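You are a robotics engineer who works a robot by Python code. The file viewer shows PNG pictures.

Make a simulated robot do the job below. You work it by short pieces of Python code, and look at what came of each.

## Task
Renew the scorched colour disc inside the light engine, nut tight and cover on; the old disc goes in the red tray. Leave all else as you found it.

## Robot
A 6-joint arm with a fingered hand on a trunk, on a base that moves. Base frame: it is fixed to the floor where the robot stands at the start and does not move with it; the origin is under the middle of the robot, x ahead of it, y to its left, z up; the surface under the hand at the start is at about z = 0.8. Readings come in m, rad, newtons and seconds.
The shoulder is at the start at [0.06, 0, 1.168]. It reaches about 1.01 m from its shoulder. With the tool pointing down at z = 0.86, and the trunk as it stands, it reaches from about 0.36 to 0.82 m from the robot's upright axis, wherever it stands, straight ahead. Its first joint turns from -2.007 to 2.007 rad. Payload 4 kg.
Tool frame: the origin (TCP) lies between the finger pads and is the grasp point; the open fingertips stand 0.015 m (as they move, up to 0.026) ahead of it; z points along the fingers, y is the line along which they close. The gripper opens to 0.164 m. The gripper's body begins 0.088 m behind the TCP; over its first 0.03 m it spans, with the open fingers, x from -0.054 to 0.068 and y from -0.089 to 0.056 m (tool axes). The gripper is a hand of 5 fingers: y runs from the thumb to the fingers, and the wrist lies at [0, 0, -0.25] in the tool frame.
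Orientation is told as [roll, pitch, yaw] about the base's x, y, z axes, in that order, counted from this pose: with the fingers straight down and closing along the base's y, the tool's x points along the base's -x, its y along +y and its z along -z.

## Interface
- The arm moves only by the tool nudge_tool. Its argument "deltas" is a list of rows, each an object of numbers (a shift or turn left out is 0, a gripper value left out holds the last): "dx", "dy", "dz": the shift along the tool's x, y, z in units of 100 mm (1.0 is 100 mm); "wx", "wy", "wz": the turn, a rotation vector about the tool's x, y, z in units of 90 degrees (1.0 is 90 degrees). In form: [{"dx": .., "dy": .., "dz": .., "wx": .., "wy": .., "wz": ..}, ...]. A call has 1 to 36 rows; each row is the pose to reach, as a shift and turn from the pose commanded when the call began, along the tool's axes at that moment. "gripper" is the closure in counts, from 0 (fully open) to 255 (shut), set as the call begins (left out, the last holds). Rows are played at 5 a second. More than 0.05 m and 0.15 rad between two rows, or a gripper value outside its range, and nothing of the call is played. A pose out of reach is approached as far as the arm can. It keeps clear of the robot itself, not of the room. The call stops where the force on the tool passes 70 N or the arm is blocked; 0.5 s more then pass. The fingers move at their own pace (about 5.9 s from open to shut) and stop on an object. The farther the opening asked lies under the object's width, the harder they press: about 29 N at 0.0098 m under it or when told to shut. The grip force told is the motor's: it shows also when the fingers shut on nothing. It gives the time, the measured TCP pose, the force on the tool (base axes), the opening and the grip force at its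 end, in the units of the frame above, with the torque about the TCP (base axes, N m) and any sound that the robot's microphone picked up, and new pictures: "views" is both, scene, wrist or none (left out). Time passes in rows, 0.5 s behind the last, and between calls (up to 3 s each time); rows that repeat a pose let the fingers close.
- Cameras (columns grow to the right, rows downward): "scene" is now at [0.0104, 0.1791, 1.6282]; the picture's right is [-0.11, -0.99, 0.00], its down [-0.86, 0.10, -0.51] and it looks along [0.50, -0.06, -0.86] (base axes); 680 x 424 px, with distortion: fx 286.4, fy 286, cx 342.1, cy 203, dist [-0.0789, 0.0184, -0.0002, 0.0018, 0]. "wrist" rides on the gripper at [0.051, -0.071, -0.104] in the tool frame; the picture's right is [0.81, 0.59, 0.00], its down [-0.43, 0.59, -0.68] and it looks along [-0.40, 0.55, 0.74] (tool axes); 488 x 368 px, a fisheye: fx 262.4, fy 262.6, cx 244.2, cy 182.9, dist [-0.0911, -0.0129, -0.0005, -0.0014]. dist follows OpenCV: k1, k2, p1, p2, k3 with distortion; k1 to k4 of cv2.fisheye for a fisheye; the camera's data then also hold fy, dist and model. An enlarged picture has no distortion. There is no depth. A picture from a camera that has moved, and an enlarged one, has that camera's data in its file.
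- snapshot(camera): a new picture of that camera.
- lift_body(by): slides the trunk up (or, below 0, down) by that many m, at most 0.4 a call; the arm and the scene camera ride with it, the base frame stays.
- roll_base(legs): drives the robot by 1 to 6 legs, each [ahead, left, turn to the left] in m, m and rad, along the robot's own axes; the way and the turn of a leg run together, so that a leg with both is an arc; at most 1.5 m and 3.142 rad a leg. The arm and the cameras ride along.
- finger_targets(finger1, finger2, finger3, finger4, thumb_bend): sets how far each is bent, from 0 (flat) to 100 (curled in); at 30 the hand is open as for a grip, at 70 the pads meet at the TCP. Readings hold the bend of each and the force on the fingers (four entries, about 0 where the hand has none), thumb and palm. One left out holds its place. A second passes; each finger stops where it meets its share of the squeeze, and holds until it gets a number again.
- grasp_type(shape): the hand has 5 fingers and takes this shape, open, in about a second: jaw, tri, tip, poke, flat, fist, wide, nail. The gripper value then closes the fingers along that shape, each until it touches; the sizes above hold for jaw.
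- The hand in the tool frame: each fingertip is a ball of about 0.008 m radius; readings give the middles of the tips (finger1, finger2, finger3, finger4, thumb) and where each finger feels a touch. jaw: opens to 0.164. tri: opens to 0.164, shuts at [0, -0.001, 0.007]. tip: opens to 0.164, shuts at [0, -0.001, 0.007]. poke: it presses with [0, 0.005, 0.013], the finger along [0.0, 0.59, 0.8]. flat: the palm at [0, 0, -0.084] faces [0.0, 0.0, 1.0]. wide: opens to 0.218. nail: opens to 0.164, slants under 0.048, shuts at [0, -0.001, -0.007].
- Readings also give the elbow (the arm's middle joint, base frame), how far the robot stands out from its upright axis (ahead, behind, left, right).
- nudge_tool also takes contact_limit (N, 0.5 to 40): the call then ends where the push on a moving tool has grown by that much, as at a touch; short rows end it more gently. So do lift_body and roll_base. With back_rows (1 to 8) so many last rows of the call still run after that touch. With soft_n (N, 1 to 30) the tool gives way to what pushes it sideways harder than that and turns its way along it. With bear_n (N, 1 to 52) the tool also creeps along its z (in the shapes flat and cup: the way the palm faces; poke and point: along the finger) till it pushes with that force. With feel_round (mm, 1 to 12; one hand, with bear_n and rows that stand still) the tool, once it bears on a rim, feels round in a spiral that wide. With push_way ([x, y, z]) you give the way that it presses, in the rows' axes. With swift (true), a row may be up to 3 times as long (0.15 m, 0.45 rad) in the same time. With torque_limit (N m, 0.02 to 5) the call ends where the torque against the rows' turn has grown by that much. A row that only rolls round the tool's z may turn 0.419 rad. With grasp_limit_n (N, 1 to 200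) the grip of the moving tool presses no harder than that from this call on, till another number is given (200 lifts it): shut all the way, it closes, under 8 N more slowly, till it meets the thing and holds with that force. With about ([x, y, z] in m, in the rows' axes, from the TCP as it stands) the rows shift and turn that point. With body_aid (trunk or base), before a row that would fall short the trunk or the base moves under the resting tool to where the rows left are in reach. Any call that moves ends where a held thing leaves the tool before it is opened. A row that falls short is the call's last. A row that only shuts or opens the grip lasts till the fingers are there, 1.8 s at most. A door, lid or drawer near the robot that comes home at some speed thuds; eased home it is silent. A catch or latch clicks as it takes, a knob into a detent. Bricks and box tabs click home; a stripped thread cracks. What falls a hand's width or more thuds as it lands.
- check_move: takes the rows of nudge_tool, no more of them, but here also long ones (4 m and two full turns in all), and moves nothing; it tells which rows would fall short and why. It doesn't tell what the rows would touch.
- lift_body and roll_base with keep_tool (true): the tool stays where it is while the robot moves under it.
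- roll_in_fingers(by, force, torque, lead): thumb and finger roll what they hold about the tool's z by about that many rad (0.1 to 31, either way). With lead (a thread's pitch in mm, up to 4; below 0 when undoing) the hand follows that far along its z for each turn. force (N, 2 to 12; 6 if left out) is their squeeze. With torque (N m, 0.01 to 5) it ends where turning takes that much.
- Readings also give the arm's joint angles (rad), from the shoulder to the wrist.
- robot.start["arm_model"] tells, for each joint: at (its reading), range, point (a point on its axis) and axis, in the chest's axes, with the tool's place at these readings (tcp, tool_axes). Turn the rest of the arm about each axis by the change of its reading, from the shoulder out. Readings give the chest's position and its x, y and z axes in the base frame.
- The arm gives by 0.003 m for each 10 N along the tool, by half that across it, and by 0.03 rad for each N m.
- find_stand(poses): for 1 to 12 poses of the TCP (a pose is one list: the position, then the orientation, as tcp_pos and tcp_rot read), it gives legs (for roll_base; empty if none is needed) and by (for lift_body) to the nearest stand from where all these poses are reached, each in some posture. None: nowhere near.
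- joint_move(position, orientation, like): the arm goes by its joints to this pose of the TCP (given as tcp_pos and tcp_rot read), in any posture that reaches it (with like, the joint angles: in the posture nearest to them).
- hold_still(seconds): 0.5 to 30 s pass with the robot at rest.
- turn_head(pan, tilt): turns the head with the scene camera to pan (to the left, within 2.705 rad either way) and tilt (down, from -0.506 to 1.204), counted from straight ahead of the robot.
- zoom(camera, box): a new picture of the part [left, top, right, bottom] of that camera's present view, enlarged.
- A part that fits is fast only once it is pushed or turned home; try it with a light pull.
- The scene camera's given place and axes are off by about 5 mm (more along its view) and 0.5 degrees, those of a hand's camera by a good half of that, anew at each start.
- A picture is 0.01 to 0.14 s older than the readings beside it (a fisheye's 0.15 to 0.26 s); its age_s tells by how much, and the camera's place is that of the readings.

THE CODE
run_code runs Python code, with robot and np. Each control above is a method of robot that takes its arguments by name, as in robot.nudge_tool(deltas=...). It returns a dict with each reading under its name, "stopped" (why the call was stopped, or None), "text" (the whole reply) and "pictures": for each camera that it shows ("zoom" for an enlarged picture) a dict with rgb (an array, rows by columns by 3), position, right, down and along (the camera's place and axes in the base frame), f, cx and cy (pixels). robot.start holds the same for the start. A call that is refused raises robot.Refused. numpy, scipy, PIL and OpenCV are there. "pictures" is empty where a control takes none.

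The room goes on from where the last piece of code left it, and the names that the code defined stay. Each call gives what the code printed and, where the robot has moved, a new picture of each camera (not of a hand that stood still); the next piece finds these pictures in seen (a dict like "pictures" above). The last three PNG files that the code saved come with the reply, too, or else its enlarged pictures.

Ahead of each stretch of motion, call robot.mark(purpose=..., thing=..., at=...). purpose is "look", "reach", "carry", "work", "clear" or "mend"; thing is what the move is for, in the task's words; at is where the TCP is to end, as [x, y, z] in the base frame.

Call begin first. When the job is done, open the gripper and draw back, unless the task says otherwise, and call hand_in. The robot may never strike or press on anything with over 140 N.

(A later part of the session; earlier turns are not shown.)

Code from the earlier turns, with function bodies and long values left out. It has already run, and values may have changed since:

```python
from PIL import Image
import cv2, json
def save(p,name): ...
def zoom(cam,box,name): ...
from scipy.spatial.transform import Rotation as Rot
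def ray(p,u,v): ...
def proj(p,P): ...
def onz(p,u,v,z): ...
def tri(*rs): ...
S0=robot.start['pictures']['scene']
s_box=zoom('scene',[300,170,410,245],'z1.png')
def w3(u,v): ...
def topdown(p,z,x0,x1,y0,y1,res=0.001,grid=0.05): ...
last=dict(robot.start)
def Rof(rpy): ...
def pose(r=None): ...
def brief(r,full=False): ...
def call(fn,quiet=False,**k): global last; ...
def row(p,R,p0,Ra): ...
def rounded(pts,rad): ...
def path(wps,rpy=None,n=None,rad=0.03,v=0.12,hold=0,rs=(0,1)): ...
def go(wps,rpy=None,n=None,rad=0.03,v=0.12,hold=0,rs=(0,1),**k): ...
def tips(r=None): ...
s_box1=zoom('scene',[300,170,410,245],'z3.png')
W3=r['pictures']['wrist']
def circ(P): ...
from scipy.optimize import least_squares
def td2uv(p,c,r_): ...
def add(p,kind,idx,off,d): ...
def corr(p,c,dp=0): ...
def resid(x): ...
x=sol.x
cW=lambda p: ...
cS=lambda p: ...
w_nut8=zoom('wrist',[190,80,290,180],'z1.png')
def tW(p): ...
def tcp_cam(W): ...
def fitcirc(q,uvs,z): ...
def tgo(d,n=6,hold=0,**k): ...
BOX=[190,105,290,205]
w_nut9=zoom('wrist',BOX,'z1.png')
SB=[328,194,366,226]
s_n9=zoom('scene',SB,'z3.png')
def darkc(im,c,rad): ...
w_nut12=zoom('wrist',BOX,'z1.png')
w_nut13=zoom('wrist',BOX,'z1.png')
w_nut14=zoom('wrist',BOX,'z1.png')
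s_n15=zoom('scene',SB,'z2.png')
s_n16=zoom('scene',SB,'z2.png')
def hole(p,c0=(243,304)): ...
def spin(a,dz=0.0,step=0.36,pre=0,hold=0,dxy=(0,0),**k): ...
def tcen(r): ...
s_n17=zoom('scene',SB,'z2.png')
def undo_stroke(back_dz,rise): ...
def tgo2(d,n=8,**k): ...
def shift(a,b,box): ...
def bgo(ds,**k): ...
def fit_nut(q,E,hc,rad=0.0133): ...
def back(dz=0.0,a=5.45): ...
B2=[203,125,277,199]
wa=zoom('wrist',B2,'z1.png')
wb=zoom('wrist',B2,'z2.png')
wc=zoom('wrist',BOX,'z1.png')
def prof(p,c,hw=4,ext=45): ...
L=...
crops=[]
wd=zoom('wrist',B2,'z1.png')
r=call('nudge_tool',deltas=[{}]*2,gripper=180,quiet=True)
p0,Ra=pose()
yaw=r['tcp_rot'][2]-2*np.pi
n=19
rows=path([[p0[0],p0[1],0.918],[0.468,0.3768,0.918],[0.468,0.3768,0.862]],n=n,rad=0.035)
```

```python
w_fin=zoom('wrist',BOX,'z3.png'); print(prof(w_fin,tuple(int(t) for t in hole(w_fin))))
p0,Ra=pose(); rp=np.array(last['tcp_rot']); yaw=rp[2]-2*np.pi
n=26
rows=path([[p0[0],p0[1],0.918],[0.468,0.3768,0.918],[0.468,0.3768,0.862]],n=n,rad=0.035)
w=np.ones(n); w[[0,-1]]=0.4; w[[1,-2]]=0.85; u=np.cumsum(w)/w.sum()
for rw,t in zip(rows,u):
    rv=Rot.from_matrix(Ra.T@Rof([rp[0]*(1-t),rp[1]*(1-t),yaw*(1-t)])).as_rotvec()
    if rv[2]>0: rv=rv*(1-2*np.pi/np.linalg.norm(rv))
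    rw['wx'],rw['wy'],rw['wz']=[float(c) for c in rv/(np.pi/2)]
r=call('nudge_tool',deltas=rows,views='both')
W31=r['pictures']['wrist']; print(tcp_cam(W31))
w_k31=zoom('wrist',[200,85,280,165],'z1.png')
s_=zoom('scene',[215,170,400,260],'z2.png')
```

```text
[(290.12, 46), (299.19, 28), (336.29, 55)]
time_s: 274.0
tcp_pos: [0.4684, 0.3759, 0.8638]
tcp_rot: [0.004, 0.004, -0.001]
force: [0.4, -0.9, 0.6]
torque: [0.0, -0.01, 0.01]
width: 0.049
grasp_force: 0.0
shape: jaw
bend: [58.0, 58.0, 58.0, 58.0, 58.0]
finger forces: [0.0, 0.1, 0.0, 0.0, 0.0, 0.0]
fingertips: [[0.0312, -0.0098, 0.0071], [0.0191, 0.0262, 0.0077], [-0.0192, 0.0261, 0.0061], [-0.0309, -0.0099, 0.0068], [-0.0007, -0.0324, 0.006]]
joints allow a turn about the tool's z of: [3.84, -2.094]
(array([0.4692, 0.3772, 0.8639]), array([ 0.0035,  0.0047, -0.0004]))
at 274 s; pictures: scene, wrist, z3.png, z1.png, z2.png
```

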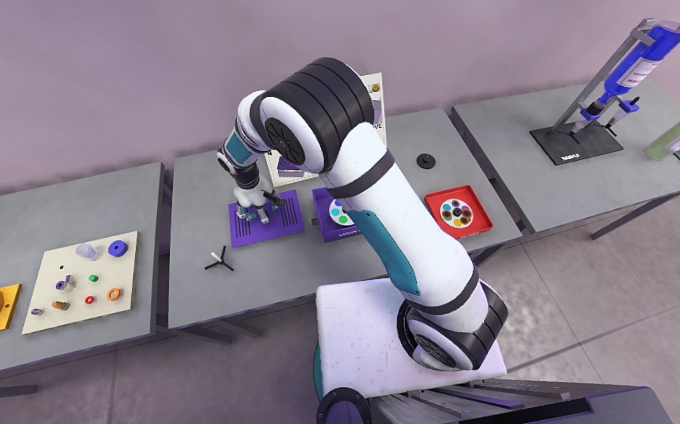

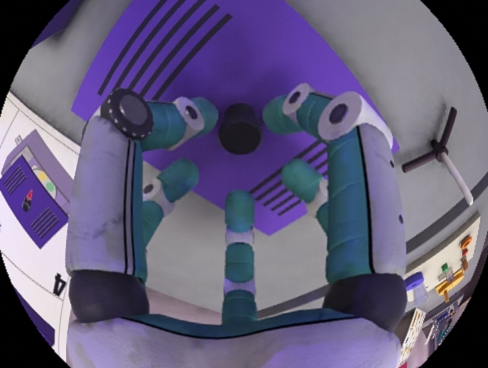

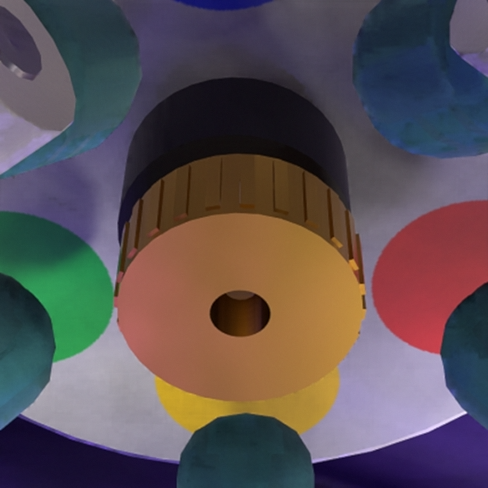

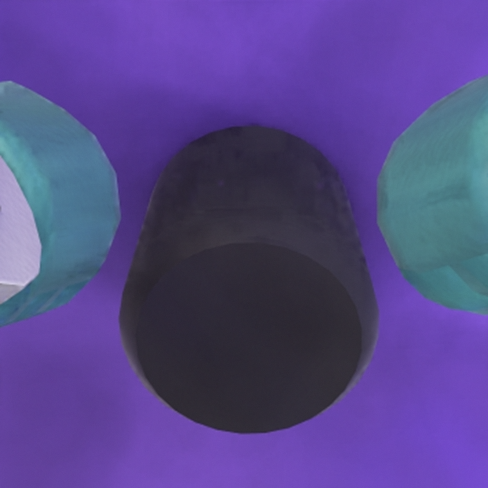

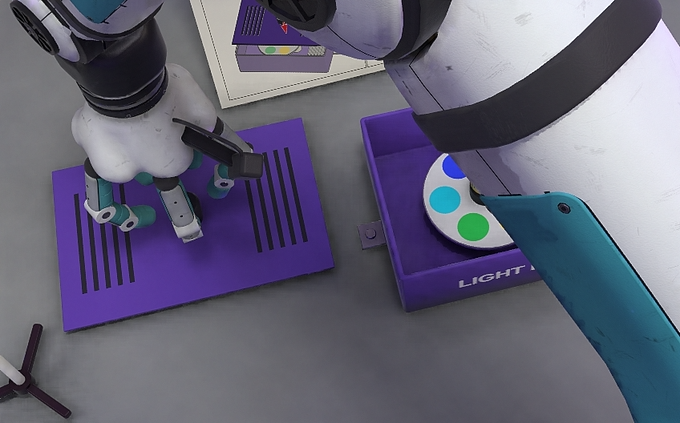

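```python
def unwrap(p,hc,ztop):
    q=tW(p); c=onz(q,*hc,ztop)
    th=np.radians(np.arange(-54-85,-54+85,0.15)); zz=np.arange(0.012,-0.002,-0.00012)
    T,Z=np.meshgrid(th,zz); P=np.c_[c[0]+0.0134*np.cos(T).ravel(),c[1]+0.0134*np.sin(T).ravel(),ztop+Z.ravel()]
    uv=proj(q,P).reshape(T.shape+(2,)).astype(np.float32)
    im=cv2.remap(np.ascontiguousarray(p['rgb']),uv[...,0],uv[...,1],cv2.INTER_CUBIC)
    return np.clip(im*1.8,0,255).astype(np.uint8)
Image.fromarray(np.vstack([unwrap(wa,(237,283),0.001),unwrap(wb,(233,285.5),0.001),unwrap(wd,(235,288.7),0.001),unwrap(w_fin,(240,313.2),0.001),unwrap(w_nut9,(235.7,289.8),0.003)])).save('z1.png')
print(onz(tW(w_k31),250,338,0.030))
```

```text
[-0.0002  0.0017  0.03  ]
at 274 s; pictures: z1.png
```

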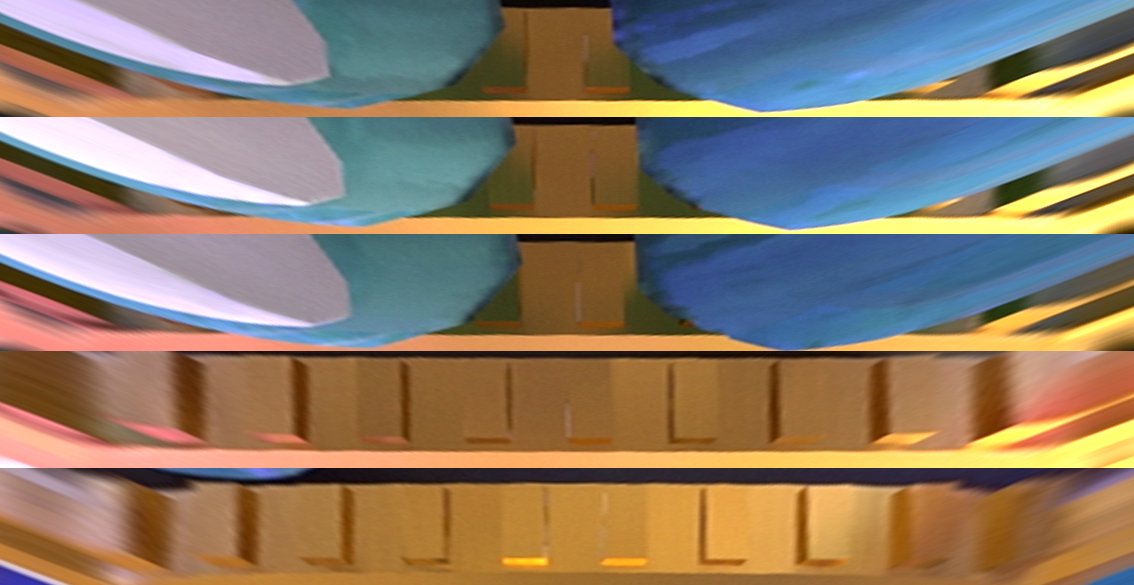

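```python
def hole_s(p,c0,a=14.2,b=12.2):
    g=p['rgb'][...,0].astype(np.float32); th=np.linspace(0,2*np.pi,48,endpoint=False); c=np.array(c0,float)
    for it in range(4):
        rs=np.arange(0.7,1.35,0.02); X=(c[0]+a*np.outer(rs,np.cos(th))).astype(np.float32);Y=(c[1]+b*np.outer(rs,np.sin(th))).astype(np.float32)
        v=cv2.remap(cv2.GaussianBlur(g,(0,0),0.7),X,Y,cv2.INTER_CUBIC); d=np.clip(np.diff(v,axis=0),0,None)**3
        rr=((rs[:-1]+0.01)[:,None]*d).sum(0)/d.sum(0)
        A=np.c_[np.ones(48),np.cos(th),np.sin(th),np.cos(2*th),np.sin(2*th)]; s=np.linalg.lstsq(A,rr,rcond=None)[0]; c+=s[1:3]*[a,b]
    return c
for n,p,c in (('9',s_n9,(333,148)),('15',s_n15,(333,145)),('16',s_n16,(334,144)),('17',s_n17,(334,141))):
    sh=shift(s_n9,p,(430,372,580,423)); sh2=shift(s_n9,p,(200,300,360,400)); h=hole_s(p,c); print(n,h,sh2,h-sh2)
```

```text
9 [333.534  148.5116] [0. 0.] [333.534  148.5116]
15 [333.2474 145.1042] [-0.0231  0.3926] [333.2705 144.7116]
16 [334.0294 143.3403] [0.6596 0.7498] [333.3698 142.5906]
17 [333.9972 141.2547] [0.5756 0.3525] [333.4216 140.9022]
at 274 s; pictures: none, as the robot has not moved
```

```python
import os
fs=sorted(os.listdir('.')); print(len(fs),fs[-40:])
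```

```text
10 ['.link', '.mark', '.new', '.shown', 'now.json', 'pics', 'printed.txt', 'z1.png', 'z2.png', 'z3.png']
at 274 s; pictures: none, as the robot has not moved
```

```python
fs=sorted(os.listdir('pics'),key=lambda f:os.path.getmtime('pics/'+f)); print(len(fs),fs[-30:])
```

```text
532 ['126_scene.png', '128_wrist.json', '046_wrist.png', '162_zoom.png', '132_wrist.png', '059_wrist.png', '198_zoom.png', '202_zoom.png', '114_zoom.json', '185_wrist.json', '019_zoom.png', '213_zoom.png', '144_zoom.png', '062_wrist.json', '005_zoom.json', '185_scene.png', '124_zoom.png', '178_zoom.png', '001_scene.json', '068_zoom.json', '099_wrist.json', '125_zoom.json', '185_wrist.png', '086_zoom.png', '092_scene.json', '131_zoom.json', '067_wrist.json', '031_zoom.png', '035_wrist.png', '070_wrist.png']
at 274 s; pictures: none, as the robot has not moved
```

```python
out=[]
for f in sorted(os.listdir('pics')):
    if f.endswith('zoom.json'):
        j=json.load(open('pics/'+f))
        if abs(j.get('f',0)-s_n9['f'])<1 and abs(j.get('cx',0)-s_n9['cx'])<1:
            p=dict(rgb=np.array(Image.open('pics/'+f[:-4]+'png').convert('RGB')))
            try:
                sh=shift(s_n9,p,(440,395,570,423)); sh3=shift(s_n9,p,(0,30,70,100)); h=hole_s(p,(333,146))
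                print(f,h,sh,sh3); out.append((f,p))
            except Exception as e: print(f,'x')
def rimline(p):
    g=p['rgb'].astype(float).sum(2); g=cv2.GaussianBlur(g,(0,0),1.0); vs=[]
    for u in range(480,570):
        v0=int(423-(u-428)*0.232); d=np.clip(np.diff(g[v0-8:v0+8,u]),0,None)**2; vs.append((d*(np.arange(len(d))+v0-8)).sum()/d.sum())
    return np.mean(vs)
for f,p in out: print(f,round(rimline(p),2),round(hole_s(p,(333,146))[1]-rimline(p)+rimline(s_n9),2))
```

```text
050_zoom.json [333.5335 148.5109] [ 0. -0.] [-0.  0.]
053_zoom.json x
code62:6: RuntimeWarning: invalid value encountered in divide
  rr=((rs[:-1]+0.01)[:,None]*d).sum(0)/d.sum(0)
061_zoom.json [nan nan] [-11.6006   2.3981] [-7.5139 -0.0095]
076_zoom.json [333.2489 145.1017] [1.0034 0.5656] [-0.037   0.4826]
082_zoom.json [334.029  143.3416] [3.4156 0.5959] [0.3575 0.6354]
087_zoom.json [333.9944 141.2537] [0.299  0.7642] [0.1401 0.5779]
091_zoom.json [333.7145 141.3832] [-6.7595  2.4731] [-1.8124  0.8384]
098_zoom.json [330.0325 143.2739] [-1.6657  0.8215] [-0.9357  0.5619]
103_zoom.json x
115_zoom.json [nan nan] [-0.9766  0.7789] [-0.8155  0.2765]
153_zoom.json x
168_zoom.json [333.5923 139.7772] [-9.4512  2.3403] [-1.797   0.7096]
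172_zoom.json [nan nan] [-2.8169  0.1121] [-0.9105  0.4703]
176_zoom.json [333.6609 141.4925] [-9.1882  2.3695] [-1.094   0.2311]
182_zoom.json [333.617  143.3806] [-1.0145  0.6752] [-1.0486  0.2567]
188_zoom.json [333.5073 145.3227] [-9.4854  2.5419] [-0.1012  0.07  ]
195_zoom.json [333.4118 147.191 ] [-1.4244  0.6269] [-0.6959  0.2123]
203_zoom.json [333.2809 149.3064] [-0.8873  0.7063] [-6.7586  1.9035]
208_zoom.json [333.3912 149.0663] [0.1395 0.5232] [-4.5706  1.2715]
code65:14: RuntimeWarning: invalid value encountered in scalar divide
  v0=int(423-(u-428)*0.232); d=np.clip(np.diff(g[v0-8:v0+8,u]),0,None)**2; vs.append((d*(np.arange(len(d))+v0-8)).sum()/d.sum())
050_zoom.json nan nan
061_zoom.json 396.57 nan
076_zoom.json 397.23 nan
082_zoom.json 397.85 nan
087_zoom.json 397.36 nan
091_zoom.json 397.37 nan
098_zoom.json 397.05 nan
115_zoom.json 397.17 nan
168_zoom.json 396.72 nan
172_zoom.json 396.08 nan
176_zoom.json 396.85 nan
182_zoom.json 397.08 nan
188_zoom.json 396.89 nan
195_zoom.json 396.84 nan
203_zoom.json 397.17 nan
208_zoom.json 397.23 nan
at 274 s; pictures: none, as the robot has not moved
```

```python
r=tgo2([-0.0002,0.0013,0.0372],n=8,gripper=190,contact_limit=5,views='wrist')
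w_k32=zoom('wrist',[190,110,290,210],'z1.png')
if r['tcp_pos'][2]<0.829:
    r=call('nudge_tool',deltas=[{}]*6,gripper=255,grasp_limit_n=18,views='wrist')
    W33=r['pictures']['wrist']; r33=r
    w_k33=zoom('wrist',[190,110,290,210],'z2.png')
    Image.fromarray(W33['rgb']//2+W3['rgb']//2).resize((976,736),Image.BICUBIC).save('z3.png')
```

```text
time_s: 276.0
tcp_pos: [0.4687, 0.3779, 0.8272]
tcp_rot: [0.003, 0.005, -0.004]
force: [-0.1, 0.7, 0.2]
torque: [-0.01, -0.02, 0.0]
width: 0.0426
grasp_force: 0.1
shape: jaw
bend: [60.0, 60.0, 60.0, 60.0, 59.0]
finger forces: [0.1, 0.0, 0.1, 0.0, 0.0, 0.0]
fingertips: [[0.0264, -0.0091, 0.0067], [0.0169, 0.0238, 0.0057], [-0.0172, 0.0226, 0.0061], [-0.0263, -0.0089, 0.007], [-0.0001, -0.0284, 0.0059]]
joints allow a turn about the tool's z of: [3.84, -2.094]
time_s: 278.4
tcp_pos: [0.4687, 0.3777, 0.8277]
tcp_rot: [0.003, 0.005, -0.004]
force: [-1.8, -0.5, 0.4]
mean force: [-0.58, -0.13, 0.42]
torque: [0.01, 0.02, -0.01]
width: 0.02
grasp_force: 18.1
shape: jaw
bend: [65.0, 65.0, 65.0, 65.0, 65.0]
finger forces: [17.8, 15.9, 16.9, 16.9, 16.2, 0.0]
fingertips: [[0.0166, -0.0051, 0.006], [0.0119, 0.0141, 0.0059], [-0.0107, 0.0145, 0.0062], [-0.0164, -0.0056, 0.0063], [0.0, -0.0168, 0.0066]]
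touch: [[0.0122, -0.0042, 0.0057], [0.0069, 0.0115, 0.0059], [-0.0082, 0.0105, 0.0068], [-0.012, -0.003, 0.0065], [-0.0003, -0.0119, 0.0061]]
joints allow a turn about the tool's z of: [3.84, -2.094]
at 278 s; pictures: scene, wrist, z1.png, z2.png, z3.png
```

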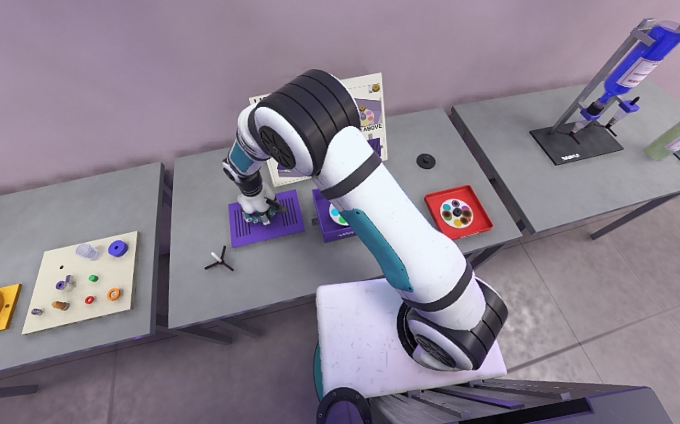

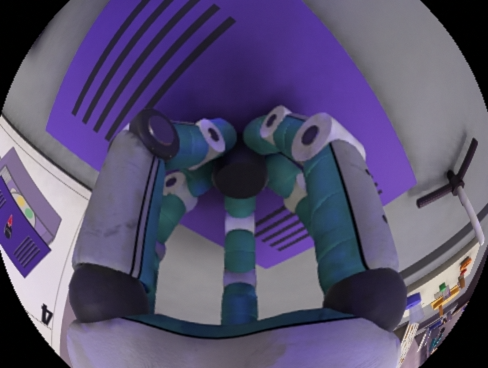

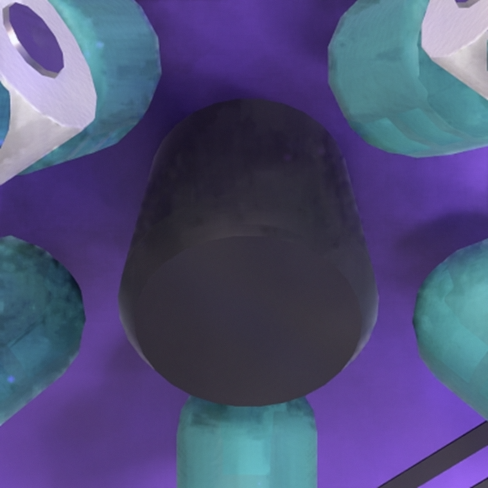

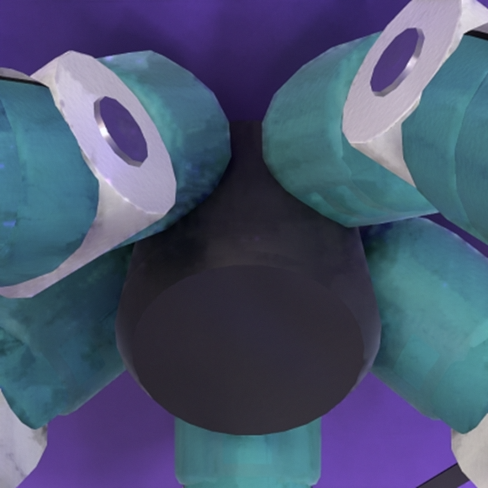

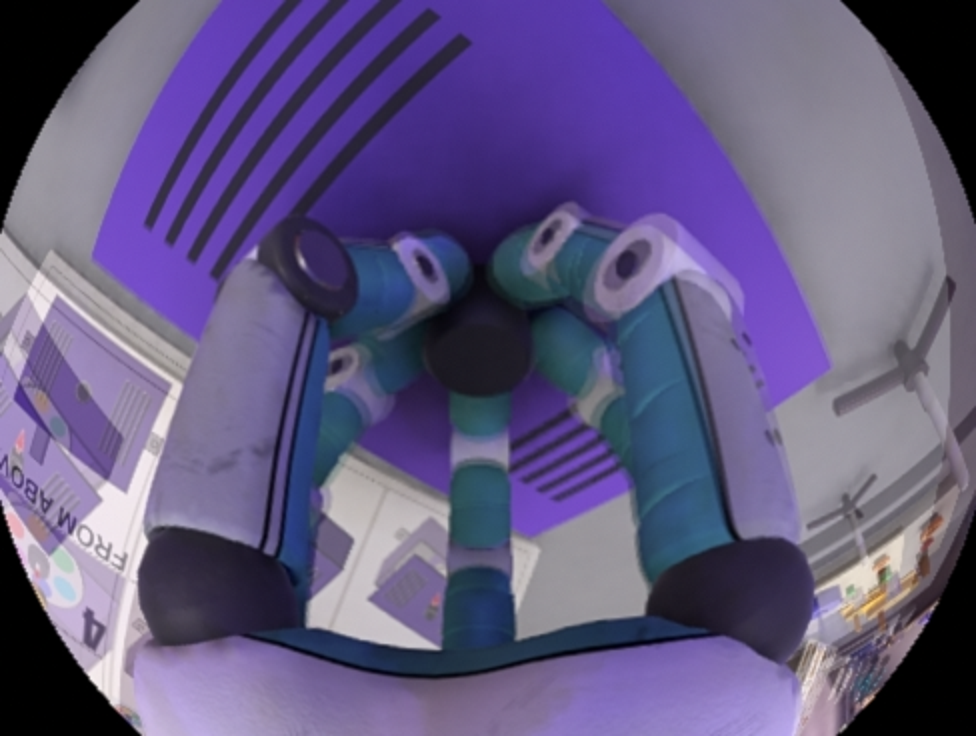

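```python
robot.mark(purpose='carry',thing='cover',at=[0.455,0.094,0.8905])
p0,_=pose()
r=go([[p0[0],p0[1],0.926],[0.4552,0.094,0.926],[0.4552,0.094,0.903]],rpy=[-0.001,0.001,-0.001],n=19,rad=0.025,hold=1,views='both')
W34=r['pictures']['wrist']; print(tcp_cam(W34))
s_c34=zoom('scene',[300,170,410,245],'z1.png')
zc=0.872+np.mean([r['tcp_pos'][2],tcp_cam(W34)[0][2]])-0.8908
A=topdown(cS(s_c34),zc,0.35,0.57,-0.05,0.24,res=0.00025,grid=0);B=topdown(cS(s_box1),0.872,0.35,0.57,-0.05,0.24,res=0.00025,grid=0)
Image.fromarray(A//2+B//2).save('z2.png')
```

```text
time_s: 282.6
tcp_pos: [0.4558, 0.0937, 0.9019]
tcp_rot: [-0.003, -0.002, 0.005]
force: [1.1, 0.1, -2.9]
torque: [-0.01, -0.02, 0.0]
width: 0.0198
grasp_force: 18.1
shape: jaw
bend: [65.0, 65.0, 65.0, 65.0, 65.0]
finger forces: [17.3, 16.8, 17.5, 16.9, 14.8, 0.1]
fingertips: [[0.0164, -0.0049, 0.0065], [0.0119, 0.0151, 0.0063], [-0.0098, 0.0154, 0.0055], [-0.0165, -0.0051, 0.0064], [0.0, -0.0168, 0.0066]]
touch: [[0.0111, -0.0044, 0.0062], [0.0071, 0.0108, 0.0066], [-0.0079, 0.0117, 0.0054], [-0.0117, -0.0033, 0.0057], [-0.0004, -0.0115, 0.0055]]
joints allow a turn about the tool's z of: [4.363, -1.571]
(array([0.4547, 0.0938, 0.9016]), array([-0.0032, -0.004 ,  0.0055]))
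at 283 s; pictures: scene, wrist, z1.png, z2.png
```

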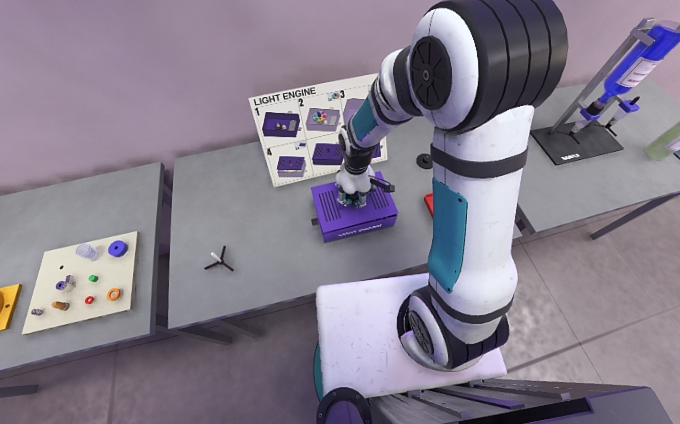

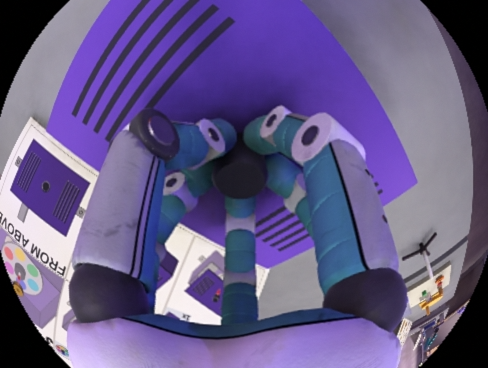

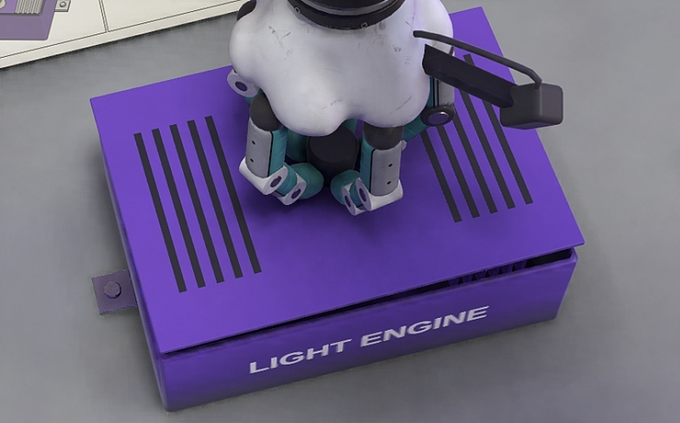

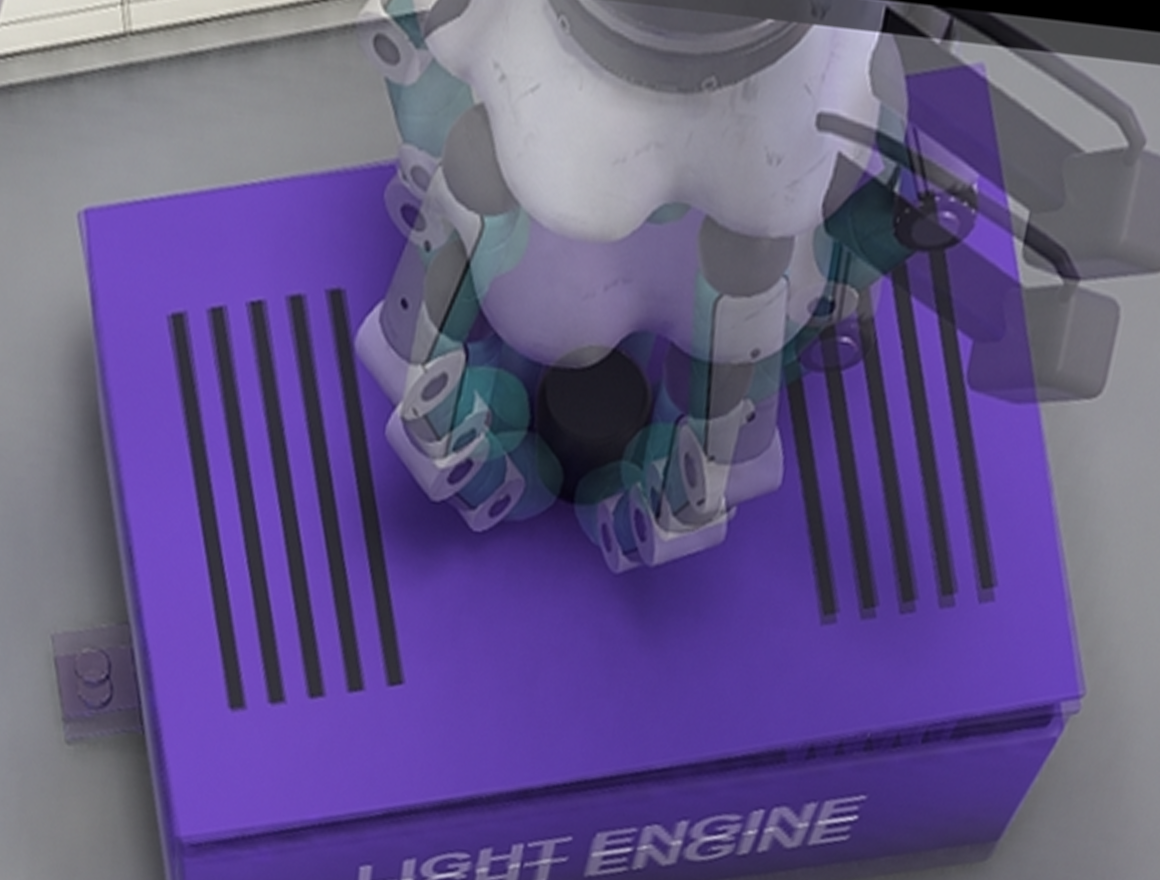

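```python
cx_,cy_,cz_,yaw_=x[27:31]
gx,gy=np.meshgrid(np.arange(-0.058,0.058,0.0007),np.r_[np.arange(-0.103,-0.047,0.0007),np.arange(0.047,0.103,0.0007)])
Lp=np.c_[gx.ravel(),gy.ravel(),np.zeros(gx.size)]@Rot.from_euler('z',yaw_).as_matrix().T; C0=np.array([cx_,cy_,cz_])
def samp(p,P,blur=0.8):
    uv=proj(p,P); from scipy.ndimage import map_coordinates
    im=cv2.GaussianBlur(p['rgb'].astype(np.float32),(0,0),blur)
    return np.stack([map_coordinates(im[...,k],[uv[:,1],uv[:,0]],order=1,cval=-1) for k in range(3)],1),uv
def wpose(W,pos,rpy):
    q=tW(W); R=Rof(rpy); q=dict(q); q['position']=pos+R@q['position']
    for k in ('right','down','along'): q[k]=R@q[k]
    return q
def cover_fit(s_now,W_now,rr):
    pos=np.mean([rr['tcp_pos'],tcp_cam(W_now)[0]],0); rpy=np.mean([rr['tcp_rot'],tcp_cam(W_now)[1]],0)
    prs=[(cS(s_box1),cS(s_now)),(wpose(W3,np.array([0.4549,0.0939,0.8908]),[-0.001,0.001,-0.001]),wpose(W_now,pos,rpy))]
    refs=[]
    for i,(a,b) in enumerate(prs):
        v,uv=samp(a,Lp+C0); v2,uv2=samp(b,Lp+C0+[0,0,pos[2]-0.8908])
        if i==0: m=(Lp[:,1]>0)|(Lp[:,0]<0.0)
        else: m=((uv[:,1]>3)&(uv[:,1]<100)&(uv[:,0]<250))|((uv[:,0]<108)&(uv[:,1]<140)&(uv[:,1]>3))|((uv[:,0]>258)&(uv[:,0]<285)&(uv[:,1]>212))
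        refs.append((v[:,2],m))
    def f(d):
        P=Lp@Rot.from_rotvec(d[3:6]).as_matrix().T+C0+d[:3]; out=[]
        for i,((a,b),(v,m)) in enumerate(zip(prs,refs)):
            u=samp(b,P[m]+(d[6:9] if i else 0))[0][:,2]; A=np.c_[u,u*Lp[m,0],u*Lp[m,1],np.ones(len(u))]
            out.append((A@np.linalg.lstsq(A,v[m],rcond=None)[0]-v[m])/30)
        return np.concatenate(out+[d[6:9]/0.0003])
    s=least_squares(f,np.r_[0,0,pos[2]-0.8908,np.zeros(6)]+1e-5,x_scale=0.001,diff_step=None,jac='3-point'); return s.x,np.std(s.fun)*30
print(cover_fit(s_c34,W34,r))
```

```text
(array([ 0.0004,  0.0004,  0.0126, -0.0029, -0.0056,  0.0204, -0.0007,
       -0.0004, -0.0004]), np.float64(5.787245392717704))
at 283 s; pictures: none, as the robot has not moved
```

```python
p0,Ra=pose()
zs=[0.001,0.002,0.0035,0.005,0.0065,0.008,0.0095,0.011,0.0125,0.014,0.0155,0.017]
rows=[]
for i,z in enumerate(zs):
    t=min(1,(i+1)/2); rows.append(row(p0+[-0.0005*t,-0.0003*t,-z],Rot.from_rotvec(np.array([0.003,0.005,-0.0195])*t).as_matrix()@Ra,p0,Ra))
r=call('nudge_tool',deltas=rows,contact_limit=9,views='both')
W35=r['pictures']['wrist']; print(tcp_cam(W35))
s_c35=zoom('scene',[300,170,410,245],'z1.png')
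print(cover_fit(s_c35,W35,r))
Image.fromarray(s_c35['rgb']//2+s_box1['rgb']//2).resize((1360,846),Image.BICUBIC).save('z2.png')
```

```text
time_s: 285.8
tcp_pos: [0.4558, 0.0934, 0.8888]
tcp_rot: [0.0, -0.001, -0.017]
force: [0.2, -0.6, -2.5]
torque: [0.0, 0.04, 0.0]
width: 0.0203
grasp_force: 17.9
shape: jaw
bend: [65.0, 65.0, 65.0, 65.0, 65.0]
finger forces: [17.3, 17.5, 18.5, 17.3, 15.4, 0.1]
fingertips: [[0.0164, -0.0049, 0.0065], [0.0119, 0.0151, 0.0063], [-0.0098, 0.0154, 0.0055], [-0.0165, -0.0051, 0.0064], [0.0, -0.0168, 0.0066]]
touch: [[0.0115, -0.0039, 0.0064], [0.0068, 0.0109, 0.0062], [-0.0077, 0.011, 0.0069], [-0.0122, -0.003, 0.006], [0.0, -0.0117, 0.0063]]
joints allow a turn about the tool's z of: [4.363, -1.571]
stopped in row 12: the force on the tool changed by as much as was asked; the commanded pose now lies on the row's line, as far along as the tool got
(array([0.4557, 0.0945, 0.8898]), array([-0.0004, -0.0019, -0.0176]))
(array([ 0.0003,  0.0008,  0.0002,  0.0018,  0.0006, -0.003 , -0.0002,
       -0.0006, -0.0002]), np.float64(5.81045028715409))
at 286 s; pictures: scene, wrist, z1.png, z2.png
```

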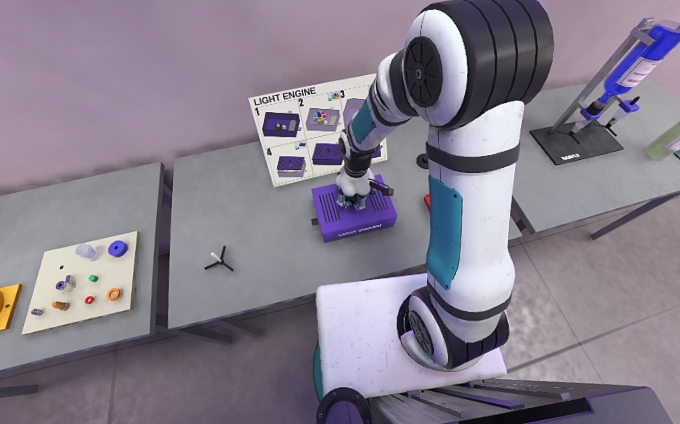

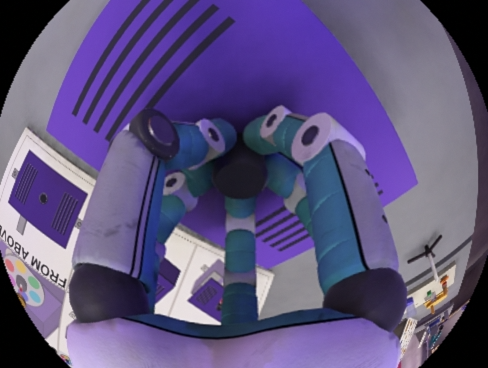

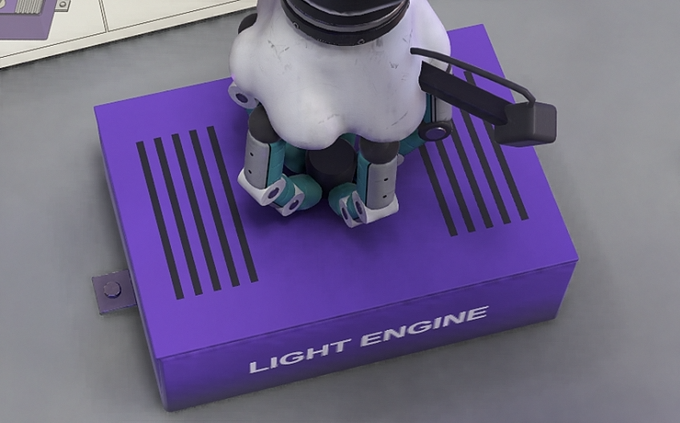

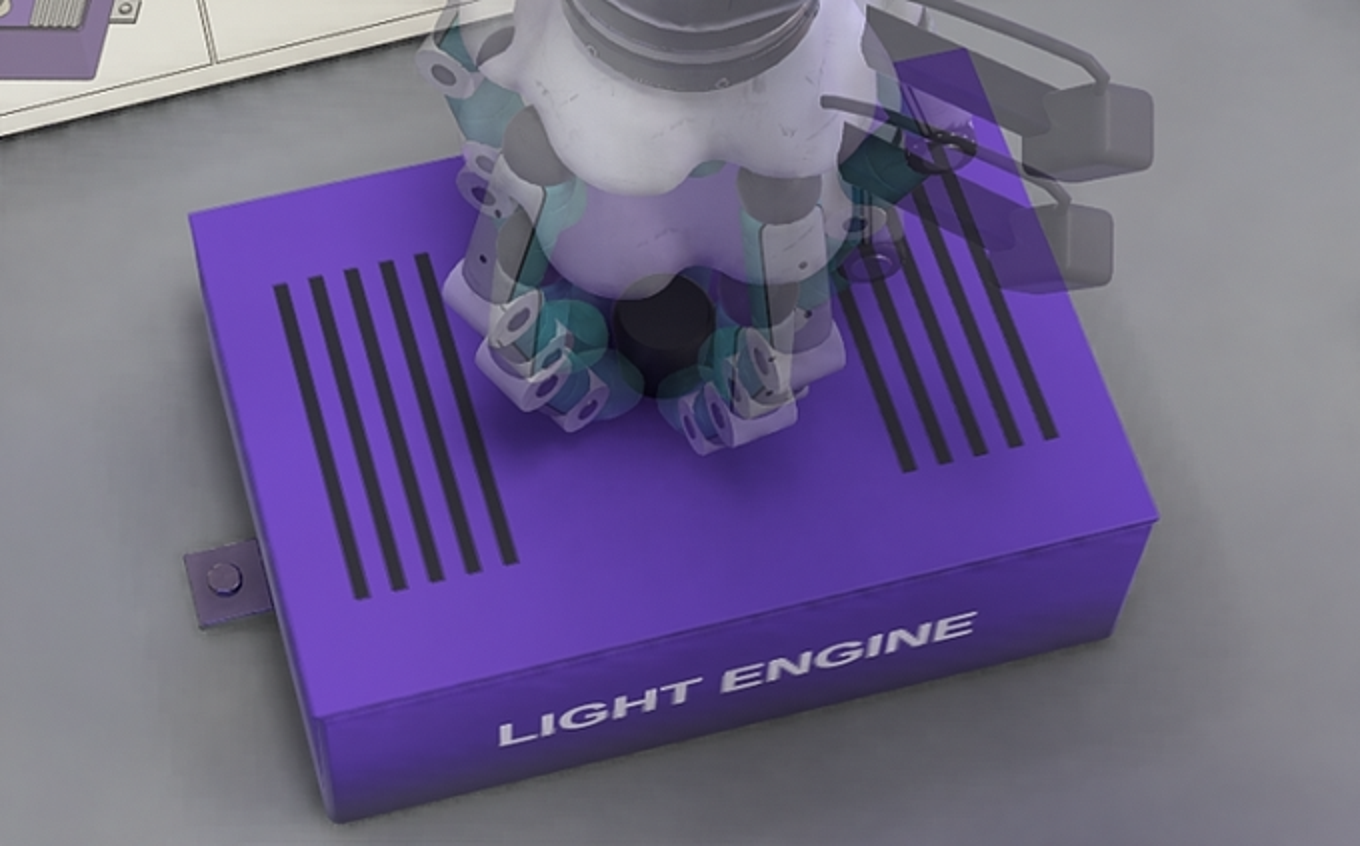

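```python
robot.mark(purpose='work',thing='cover',at=[0.4555,0.094,0.889])
r=call('nudge_tool',deltas=[dict(dz=0.018*k) for k in range(1,7)],contact_limit=18)
robot.mark(purpose='clear',thing='cover',at=[0.47,0.02,1.0])
r=call('nudge_tool',deltas=[{}]*2,gripper=175,quiet=True); print(r['width'],r['force'])
p0,_=pose()
r=go([[p0[0],p0[1],0.96],[0.47,0.02,1.0]],n=14,rad=0.04,gripper=60,views='both')
s_end=zoom('scene',[300,170,410,245],'z1.png')
Image.fromarray(r['pictures']['scene']['rgb']//2+S0['rgb']//2).resize((1360,848),Image.BICUBIC).save('z2.png')
Image.fromarray(s_end['rgb']//2+s_box['rgb']//2).save('z3.png')
```

```text
time_s: 287.4
tcp_pos: [0.4561, 0.093, 0.8887]
tcp_rot: [0.0, -0.001, -0.017]
force: [0.9, 0.3, 1.8]
torque: [-0.04, 0.02, 0.01]
width: 0.0203
grasp_force: 17.8
shape: jaw
bend: [65.0, 65.0, 65.0, 65.0, 65.0]
finger forces: [18.5, 16.2, 17.7, 17.6, 16.3, 0.0]
fingertips: [[0.0164, -0.0049, 0.0065], [0.0109, 0.0144, 0.006], [-0.0107, 0.0148, 0.0062], [-0.0165, -0.0051, 0.0064], [0.0, -0.0168, 0.0066]]
touch: [[0.0112, -0.0039, 0.0072], [0.0076, 0.012, 0.0058], [-0.0085, 0.0106, 0.0055], [-0.012, -0.0032, 0.0067], [0.001, -0.0119, 0.0067]]
joints allow a turn about the tool's z of: [4.363, -1.571]
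stopped in row 6: the force on the tool changed by as much as was asked; the commanded pose now lies on the row's line, as far along as the tool got
0.0513 [0.6, -0.1, 1.7]
time_s: 292.0
tcp_pos: [0.4694, 0.0203, 0.9999]
tcp_rot: [0.0, -0.004, -0.016]
force: [-0.2, -0.4, 0.0]
torque: [-0.01, -0.02, -0.02]
width: 0.1244
grasp_force: 0.0
shape: jaw
bend: [40.0, 40.0, 40.0, 40.0, 40.0]
finger forces: [0.0, 0.1, 0.1, 0.1, 0.0, 0.0]
fingertips: [[0.0674, -0.0222, 0.0073], [0.0416, 0.0568, 0.0076], [-0.0408, 0.0573, 0.0078], [-0.0669, -0.0214, 0.0069], [-0.0001, -0.0695, 0.0075]]
joints allow a turn about the tool's z of: [4.538, -1.396]
at 292 s; pictures: scene, wrist, z1.png, z2.png, z3.png
```

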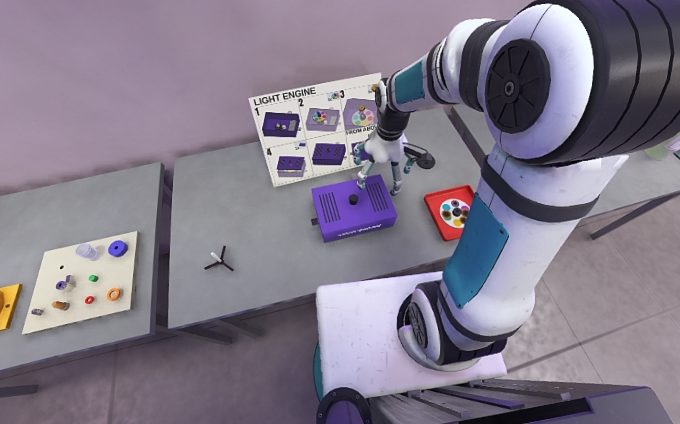

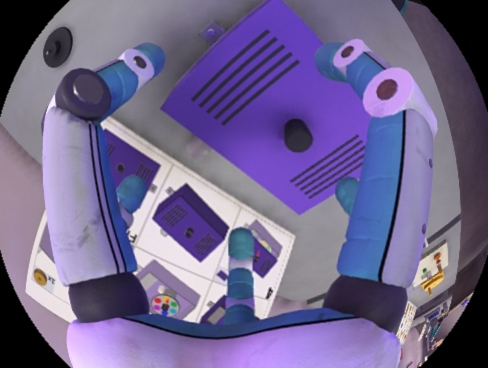

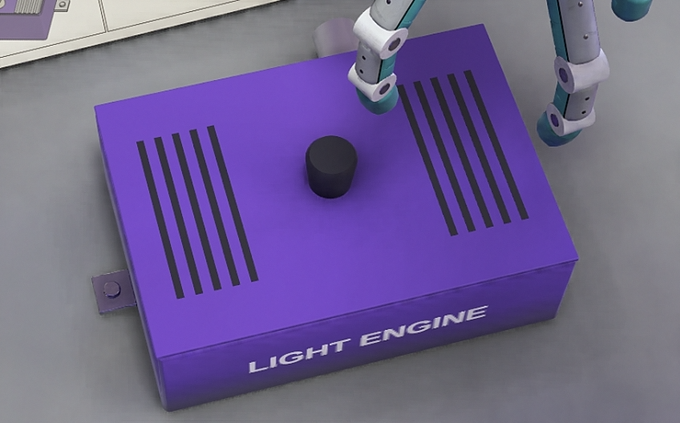

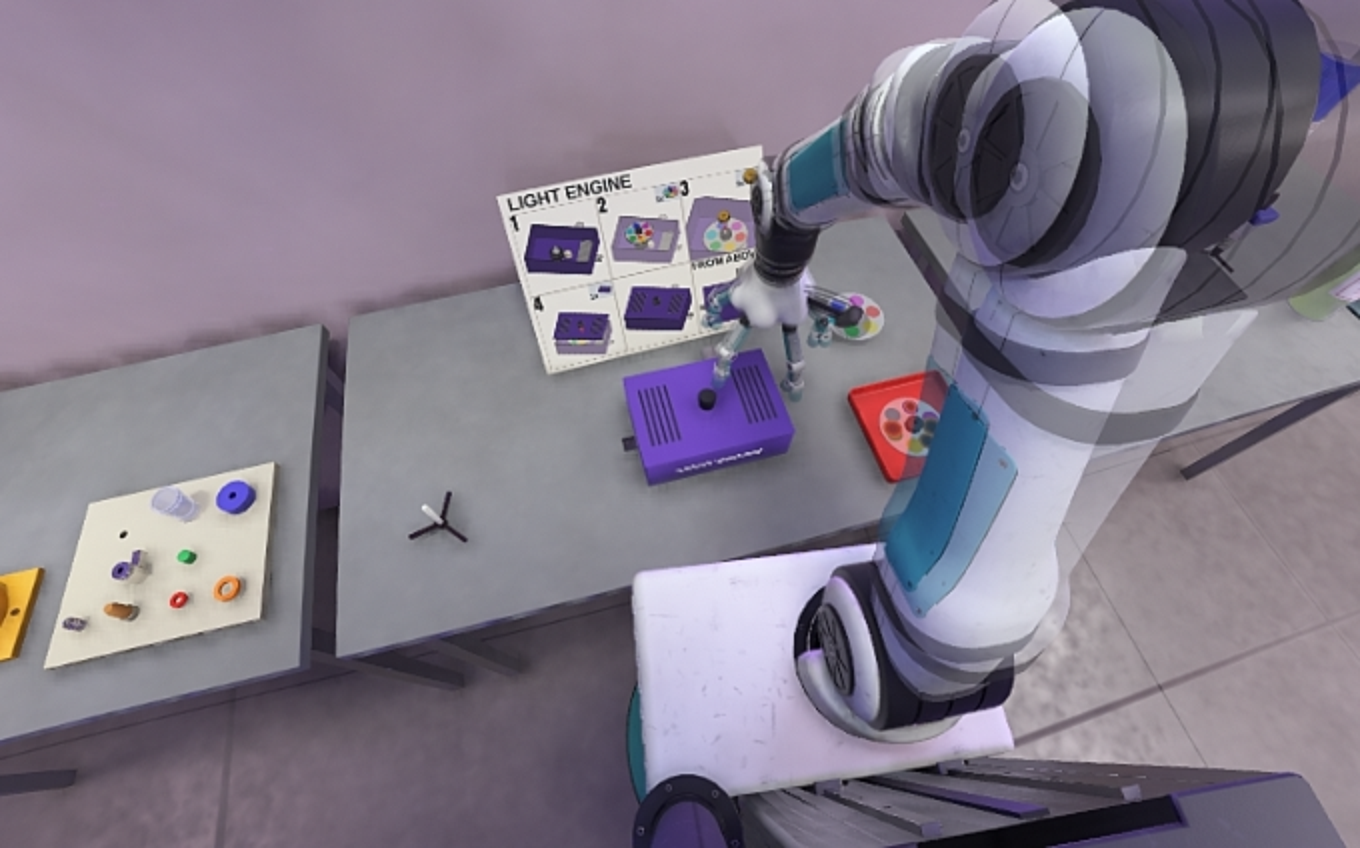

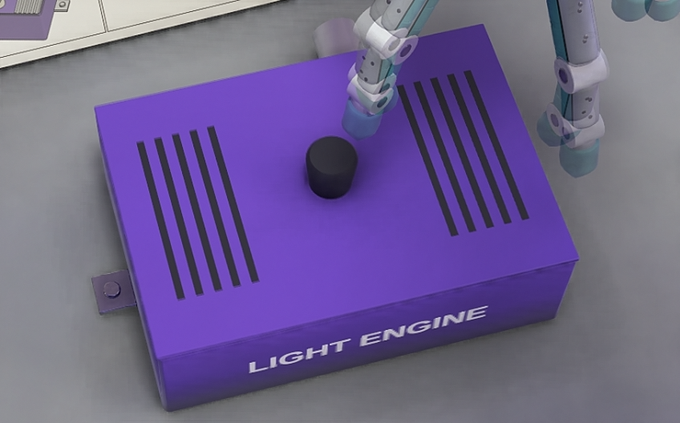

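Request:
hand_in()

```text
Handed in.
```

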